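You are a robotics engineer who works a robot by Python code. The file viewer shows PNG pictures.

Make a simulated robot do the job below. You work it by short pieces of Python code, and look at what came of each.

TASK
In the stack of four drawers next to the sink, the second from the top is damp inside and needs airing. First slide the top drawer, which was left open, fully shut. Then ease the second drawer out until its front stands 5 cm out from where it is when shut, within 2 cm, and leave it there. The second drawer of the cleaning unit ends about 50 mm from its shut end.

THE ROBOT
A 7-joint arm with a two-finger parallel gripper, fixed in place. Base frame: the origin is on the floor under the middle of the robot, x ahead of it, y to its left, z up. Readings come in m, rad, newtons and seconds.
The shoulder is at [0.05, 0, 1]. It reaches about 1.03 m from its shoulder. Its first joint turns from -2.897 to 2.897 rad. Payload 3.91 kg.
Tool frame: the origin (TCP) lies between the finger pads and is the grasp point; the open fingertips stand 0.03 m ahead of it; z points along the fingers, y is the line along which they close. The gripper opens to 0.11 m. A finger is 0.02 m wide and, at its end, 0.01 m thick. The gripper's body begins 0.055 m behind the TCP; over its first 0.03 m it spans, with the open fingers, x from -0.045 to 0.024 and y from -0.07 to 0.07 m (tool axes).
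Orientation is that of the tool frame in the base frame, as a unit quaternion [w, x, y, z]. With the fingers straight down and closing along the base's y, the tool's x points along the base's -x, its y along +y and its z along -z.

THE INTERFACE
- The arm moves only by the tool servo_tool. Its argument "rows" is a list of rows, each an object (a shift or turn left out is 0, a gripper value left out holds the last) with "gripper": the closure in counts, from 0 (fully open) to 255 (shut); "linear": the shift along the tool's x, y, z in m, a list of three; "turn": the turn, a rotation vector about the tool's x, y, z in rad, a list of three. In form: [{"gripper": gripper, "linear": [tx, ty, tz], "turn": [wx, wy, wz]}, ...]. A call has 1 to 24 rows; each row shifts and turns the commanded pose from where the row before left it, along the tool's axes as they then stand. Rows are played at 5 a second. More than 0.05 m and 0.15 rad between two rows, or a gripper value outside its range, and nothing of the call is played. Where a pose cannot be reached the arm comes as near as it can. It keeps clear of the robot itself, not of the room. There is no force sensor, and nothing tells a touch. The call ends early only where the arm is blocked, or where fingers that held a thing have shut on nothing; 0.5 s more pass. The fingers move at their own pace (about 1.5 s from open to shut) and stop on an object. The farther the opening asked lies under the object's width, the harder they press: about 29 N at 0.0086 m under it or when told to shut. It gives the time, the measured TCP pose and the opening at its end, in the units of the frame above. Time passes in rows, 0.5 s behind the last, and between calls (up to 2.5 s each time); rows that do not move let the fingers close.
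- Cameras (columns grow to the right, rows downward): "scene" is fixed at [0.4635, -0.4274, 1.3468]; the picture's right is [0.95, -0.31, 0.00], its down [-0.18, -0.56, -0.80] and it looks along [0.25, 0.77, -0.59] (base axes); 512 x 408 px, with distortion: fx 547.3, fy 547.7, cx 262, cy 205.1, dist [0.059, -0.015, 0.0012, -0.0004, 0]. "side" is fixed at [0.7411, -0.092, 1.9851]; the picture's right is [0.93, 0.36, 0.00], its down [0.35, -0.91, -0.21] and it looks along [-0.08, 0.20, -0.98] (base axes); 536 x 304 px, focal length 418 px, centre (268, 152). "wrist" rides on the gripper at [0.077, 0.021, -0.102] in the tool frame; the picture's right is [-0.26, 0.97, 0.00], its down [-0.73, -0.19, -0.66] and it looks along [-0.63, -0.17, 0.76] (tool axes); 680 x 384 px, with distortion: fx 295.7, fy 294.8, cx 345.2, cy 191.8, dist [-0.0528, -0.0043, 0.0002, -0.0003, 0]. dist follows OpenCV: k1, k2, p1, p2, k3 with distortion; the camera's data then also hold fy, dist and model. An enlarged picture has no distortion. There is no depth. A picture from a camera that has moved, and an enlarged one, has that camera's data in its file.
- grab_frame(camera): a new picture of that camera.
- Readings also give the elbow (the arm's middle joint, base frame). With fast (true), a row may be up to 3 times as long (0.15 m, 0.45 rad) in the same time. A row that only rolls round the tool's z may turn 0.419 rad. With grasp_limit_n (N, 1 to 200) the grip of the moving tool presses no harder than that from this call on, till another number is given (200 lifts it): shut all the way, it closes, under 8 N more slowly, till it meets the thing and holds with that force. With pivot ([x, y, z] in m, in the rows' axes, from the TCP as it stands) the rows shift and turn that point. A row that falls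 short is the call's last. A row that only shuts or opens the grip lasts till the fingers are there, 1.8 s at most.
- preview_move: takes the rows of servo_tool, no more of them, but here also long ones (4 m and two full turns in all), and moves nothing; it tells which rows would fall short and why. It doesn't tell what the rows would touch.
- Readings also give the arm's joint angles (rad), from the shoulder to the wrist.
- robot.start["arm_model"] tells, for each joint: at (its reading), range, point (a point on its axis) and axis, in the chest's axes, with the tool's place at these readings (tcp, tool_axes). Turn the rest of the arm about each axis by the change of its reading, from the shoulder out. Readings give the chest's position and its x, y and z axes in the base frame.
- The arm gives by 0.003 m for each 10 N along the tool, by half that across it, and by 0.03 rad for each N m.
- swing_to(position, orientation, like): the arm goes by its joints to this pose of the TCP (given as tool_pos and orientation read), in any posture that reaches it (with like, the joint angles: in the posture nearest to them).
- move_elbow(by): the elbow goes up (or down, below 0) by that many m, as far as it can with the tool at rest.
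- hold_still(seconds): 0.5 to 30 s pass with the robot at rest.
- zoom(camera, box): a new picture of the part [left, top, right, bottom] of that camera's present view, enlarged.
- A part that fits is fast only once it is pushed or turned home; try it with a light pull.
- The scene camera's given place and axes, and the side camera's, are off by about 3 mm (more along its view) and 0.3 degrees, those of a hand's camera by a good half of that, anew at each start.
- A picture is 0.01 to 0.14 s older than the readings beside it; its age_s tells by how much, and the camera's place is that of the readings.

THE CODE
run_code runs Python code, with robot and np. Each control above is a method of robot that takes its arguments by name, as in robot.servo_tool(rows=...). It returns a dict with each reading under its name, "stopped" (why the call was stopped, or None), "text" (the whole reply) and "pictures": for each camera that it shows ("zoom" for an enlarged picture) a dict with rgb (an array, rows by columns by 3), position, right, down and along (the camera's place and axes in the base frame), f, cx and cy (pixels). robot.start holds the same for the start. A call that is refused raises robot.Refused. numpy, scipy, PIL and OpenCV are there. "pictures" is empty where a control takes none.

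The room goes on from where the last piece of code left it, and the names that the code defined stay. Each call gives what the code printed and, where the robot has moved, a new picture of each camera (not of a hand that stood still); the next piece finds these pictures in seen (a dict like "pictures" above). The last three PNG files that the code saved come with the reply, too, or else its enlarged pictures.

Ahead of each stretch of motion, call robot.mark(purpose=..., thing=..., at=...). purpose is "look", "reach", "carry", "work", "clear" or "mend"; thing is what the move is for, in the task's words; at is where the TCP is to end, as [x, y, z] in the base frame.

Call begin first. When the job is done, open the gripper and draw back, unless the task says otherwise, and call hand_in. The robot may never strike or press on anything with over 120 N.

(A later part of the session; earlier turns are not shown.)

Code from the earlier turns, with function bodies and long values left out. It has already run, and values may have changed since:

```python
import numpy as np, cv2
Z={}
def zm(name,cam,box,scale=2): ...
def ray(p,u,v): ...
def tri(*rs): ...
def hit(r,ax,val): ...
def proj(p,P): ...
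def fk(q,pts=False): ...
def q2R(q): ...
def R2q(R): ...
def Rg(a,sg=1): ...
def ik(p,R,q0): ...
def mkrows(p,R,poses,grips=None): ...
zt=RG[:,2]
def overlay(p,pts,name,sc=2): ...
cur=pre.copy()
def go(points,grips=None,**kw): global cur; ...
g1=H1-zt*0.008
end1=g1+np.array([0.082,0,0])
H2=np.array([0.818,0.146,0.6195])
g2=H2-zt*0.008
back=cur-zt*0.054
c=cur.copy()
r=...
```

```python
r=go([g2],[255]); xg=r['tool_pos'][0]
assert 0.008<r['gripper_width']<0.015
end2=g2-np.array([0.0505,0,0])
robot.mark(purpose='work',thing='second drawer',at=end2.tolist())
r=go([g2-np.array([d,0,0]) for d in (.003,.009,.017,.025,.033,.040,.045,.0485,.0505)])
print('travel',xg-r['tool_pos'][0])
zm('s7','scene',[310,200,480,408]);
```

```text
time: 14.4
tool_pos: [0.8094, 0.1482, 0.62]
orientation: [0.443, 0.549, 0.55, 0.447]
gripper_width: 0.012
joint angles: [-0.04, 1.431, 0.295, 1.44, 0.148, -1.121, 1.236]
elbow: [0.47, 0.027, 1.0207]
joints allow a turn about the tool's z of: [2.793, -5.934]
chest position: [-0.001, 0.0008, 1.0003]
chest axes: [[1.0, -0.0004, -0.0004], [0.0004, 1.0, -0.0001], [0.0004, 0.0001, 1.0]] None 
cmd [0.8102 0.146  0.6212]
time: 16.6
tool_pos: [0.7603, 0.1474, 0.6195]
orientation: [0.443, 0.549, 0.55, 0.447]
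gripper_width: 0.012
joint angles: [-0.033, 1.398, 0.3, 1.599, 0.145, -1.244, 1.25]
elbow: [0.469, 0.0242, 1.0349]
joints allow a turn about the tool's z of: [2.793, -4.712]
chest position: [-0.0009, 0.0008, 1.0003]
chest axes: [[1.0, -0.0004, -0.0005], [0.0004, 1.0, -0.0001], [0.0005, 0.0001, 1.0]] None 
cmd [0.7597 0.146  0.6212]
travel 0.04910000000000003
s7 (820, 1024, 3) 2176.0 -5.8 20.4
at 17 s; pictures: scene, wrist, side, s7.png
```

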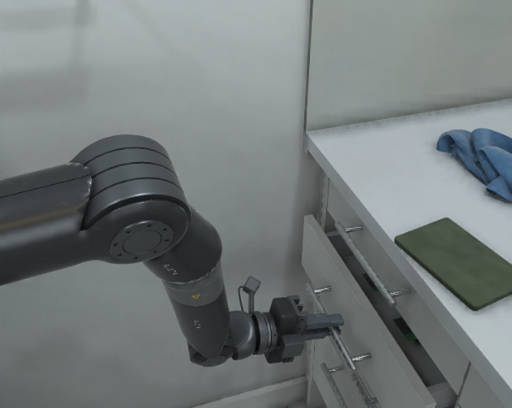

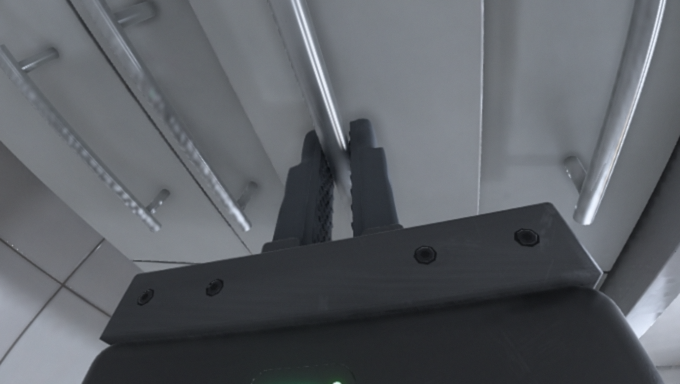

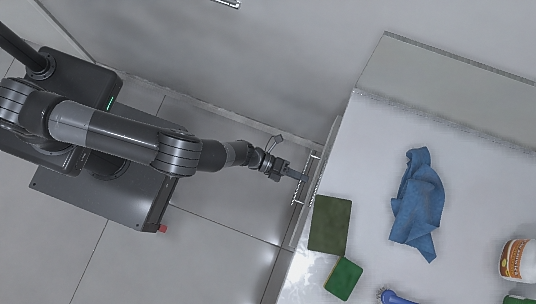

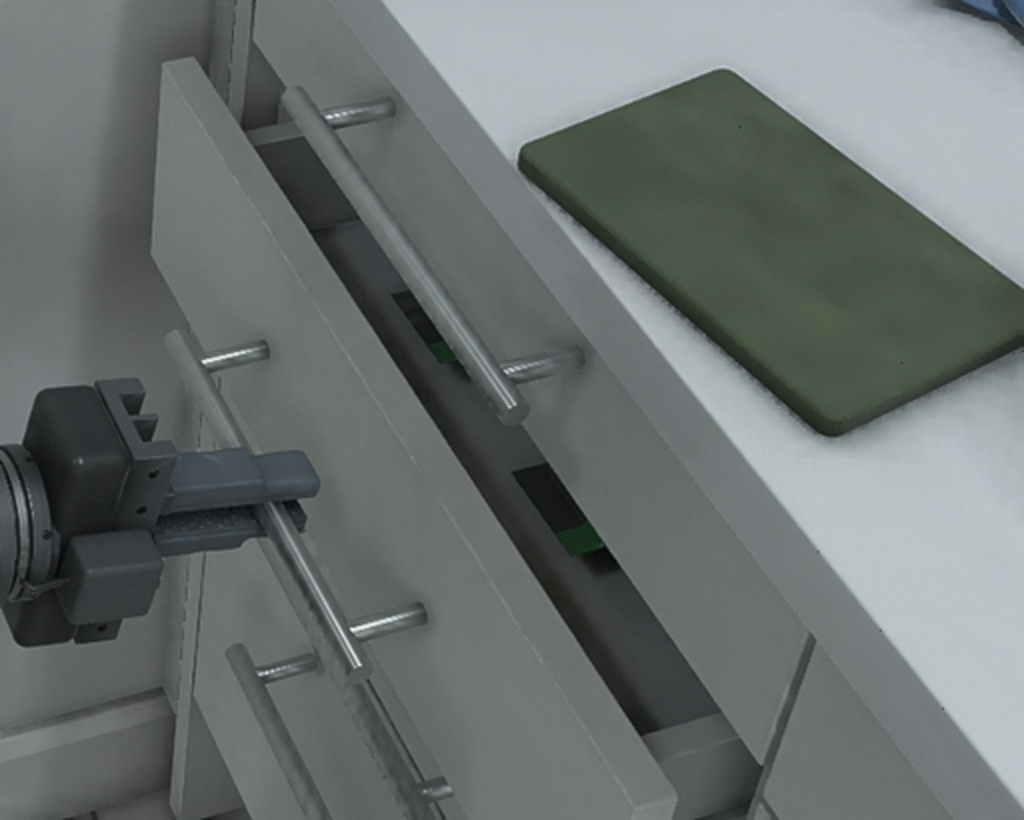

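```python
print('shut',hit(ray(Z['s5'],467,642),2,.6195),'now',hit(ray(Z['s7'],358,676),2,.6195))
c=cur.copy()
robot.mark(purpose='clear',thing='second drawer handle',at=(c-zt*0.13).tolist())
r=go([c]+[c-zt*d for d in (.012,.035,.065,.095,.118,.13)],[150,130,90,50,10,0,0])
zm('s8','scene',[310,200,480,408]);zm('s9','scene',[420,330,500,408]);
```

```text
shut [0.8181 0.0481 0.6195] now [0.7688 0.0466 0.6195]
time: 19.8
tool_pos: [0.6318, 0.1471, 0.6473]
orientation: [0.443, 0.549, 0.551, 0.446]
gripper_width: 0.1099
joint angles: [-0.038, 1.307, 0.319, 1.993, 0.175, -1.548, 1.288]
elbow: [0.4665, 0.0273, 1.0714]
joints allow a turn about the tool's z of: [2.793, -5.411]
chest position: [-0.0012, 0.0007, 1.0003]
chest axes: [[1.0, -0.0004, -0.0001], [0.0004, 1.0, 0.0], [0.0001, 0.0, 1.0]] None 
cmd [0.6325 0.146  0.6482]
s8 (820, 1024, 3) 2176.0 -5.8 20.4
s9 (820, 1024, 3) 5819.6 -1567.2 -1308.2
at 20 s; pictures: scene, wrist, side, s8.png, s9.png
```

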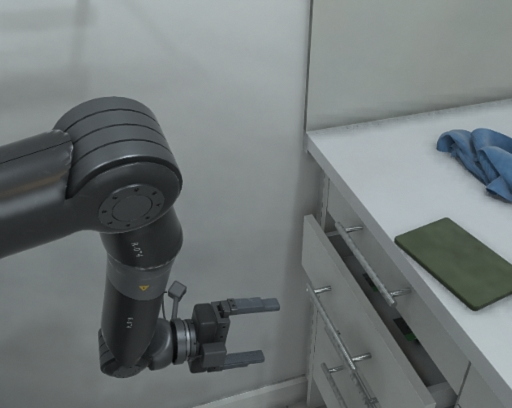

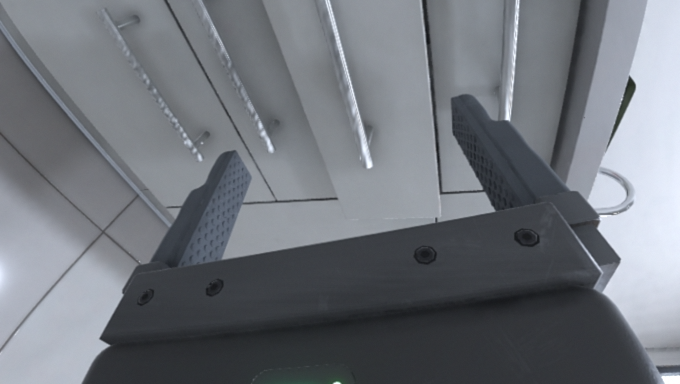

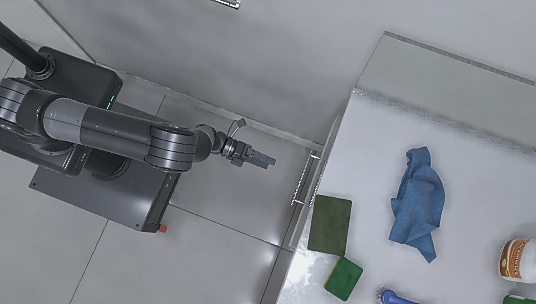

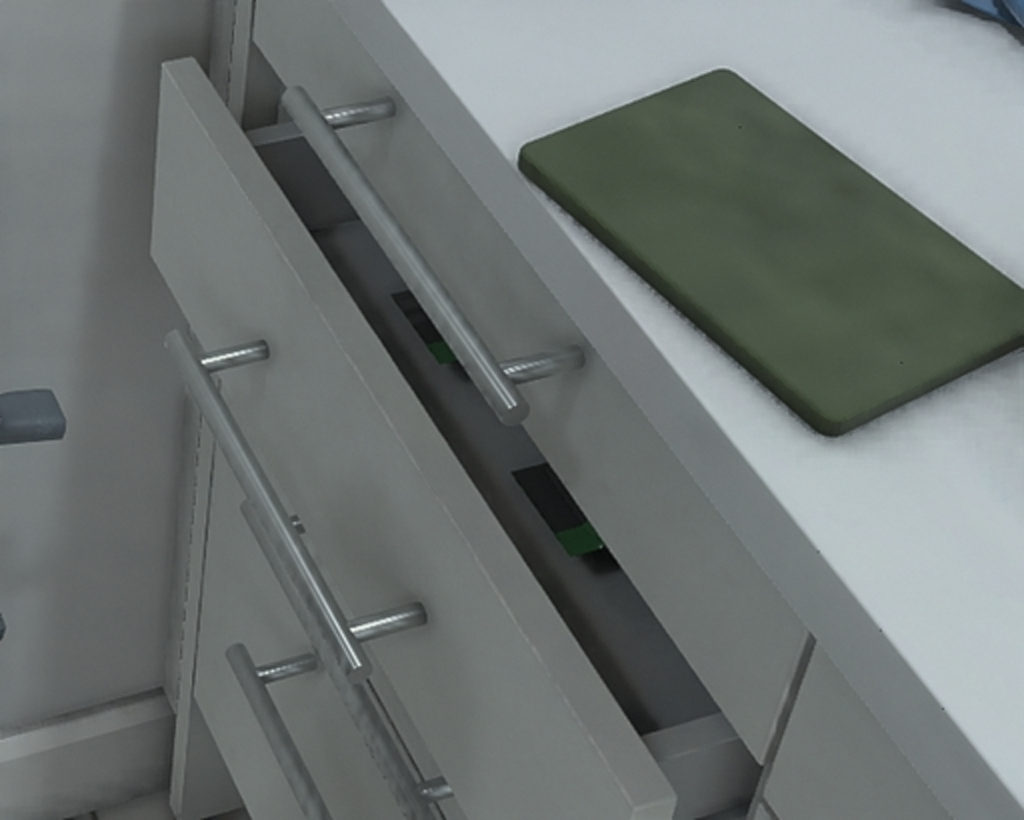

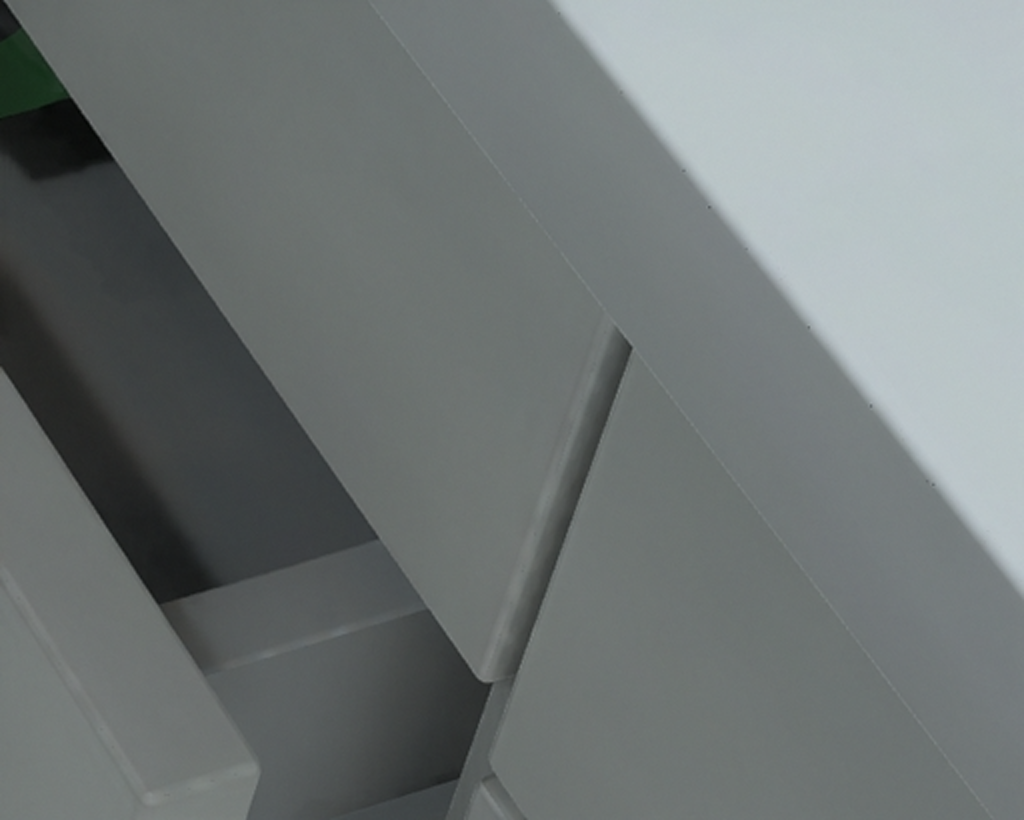

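Request:
hand_in()

```text
Handed in.
```

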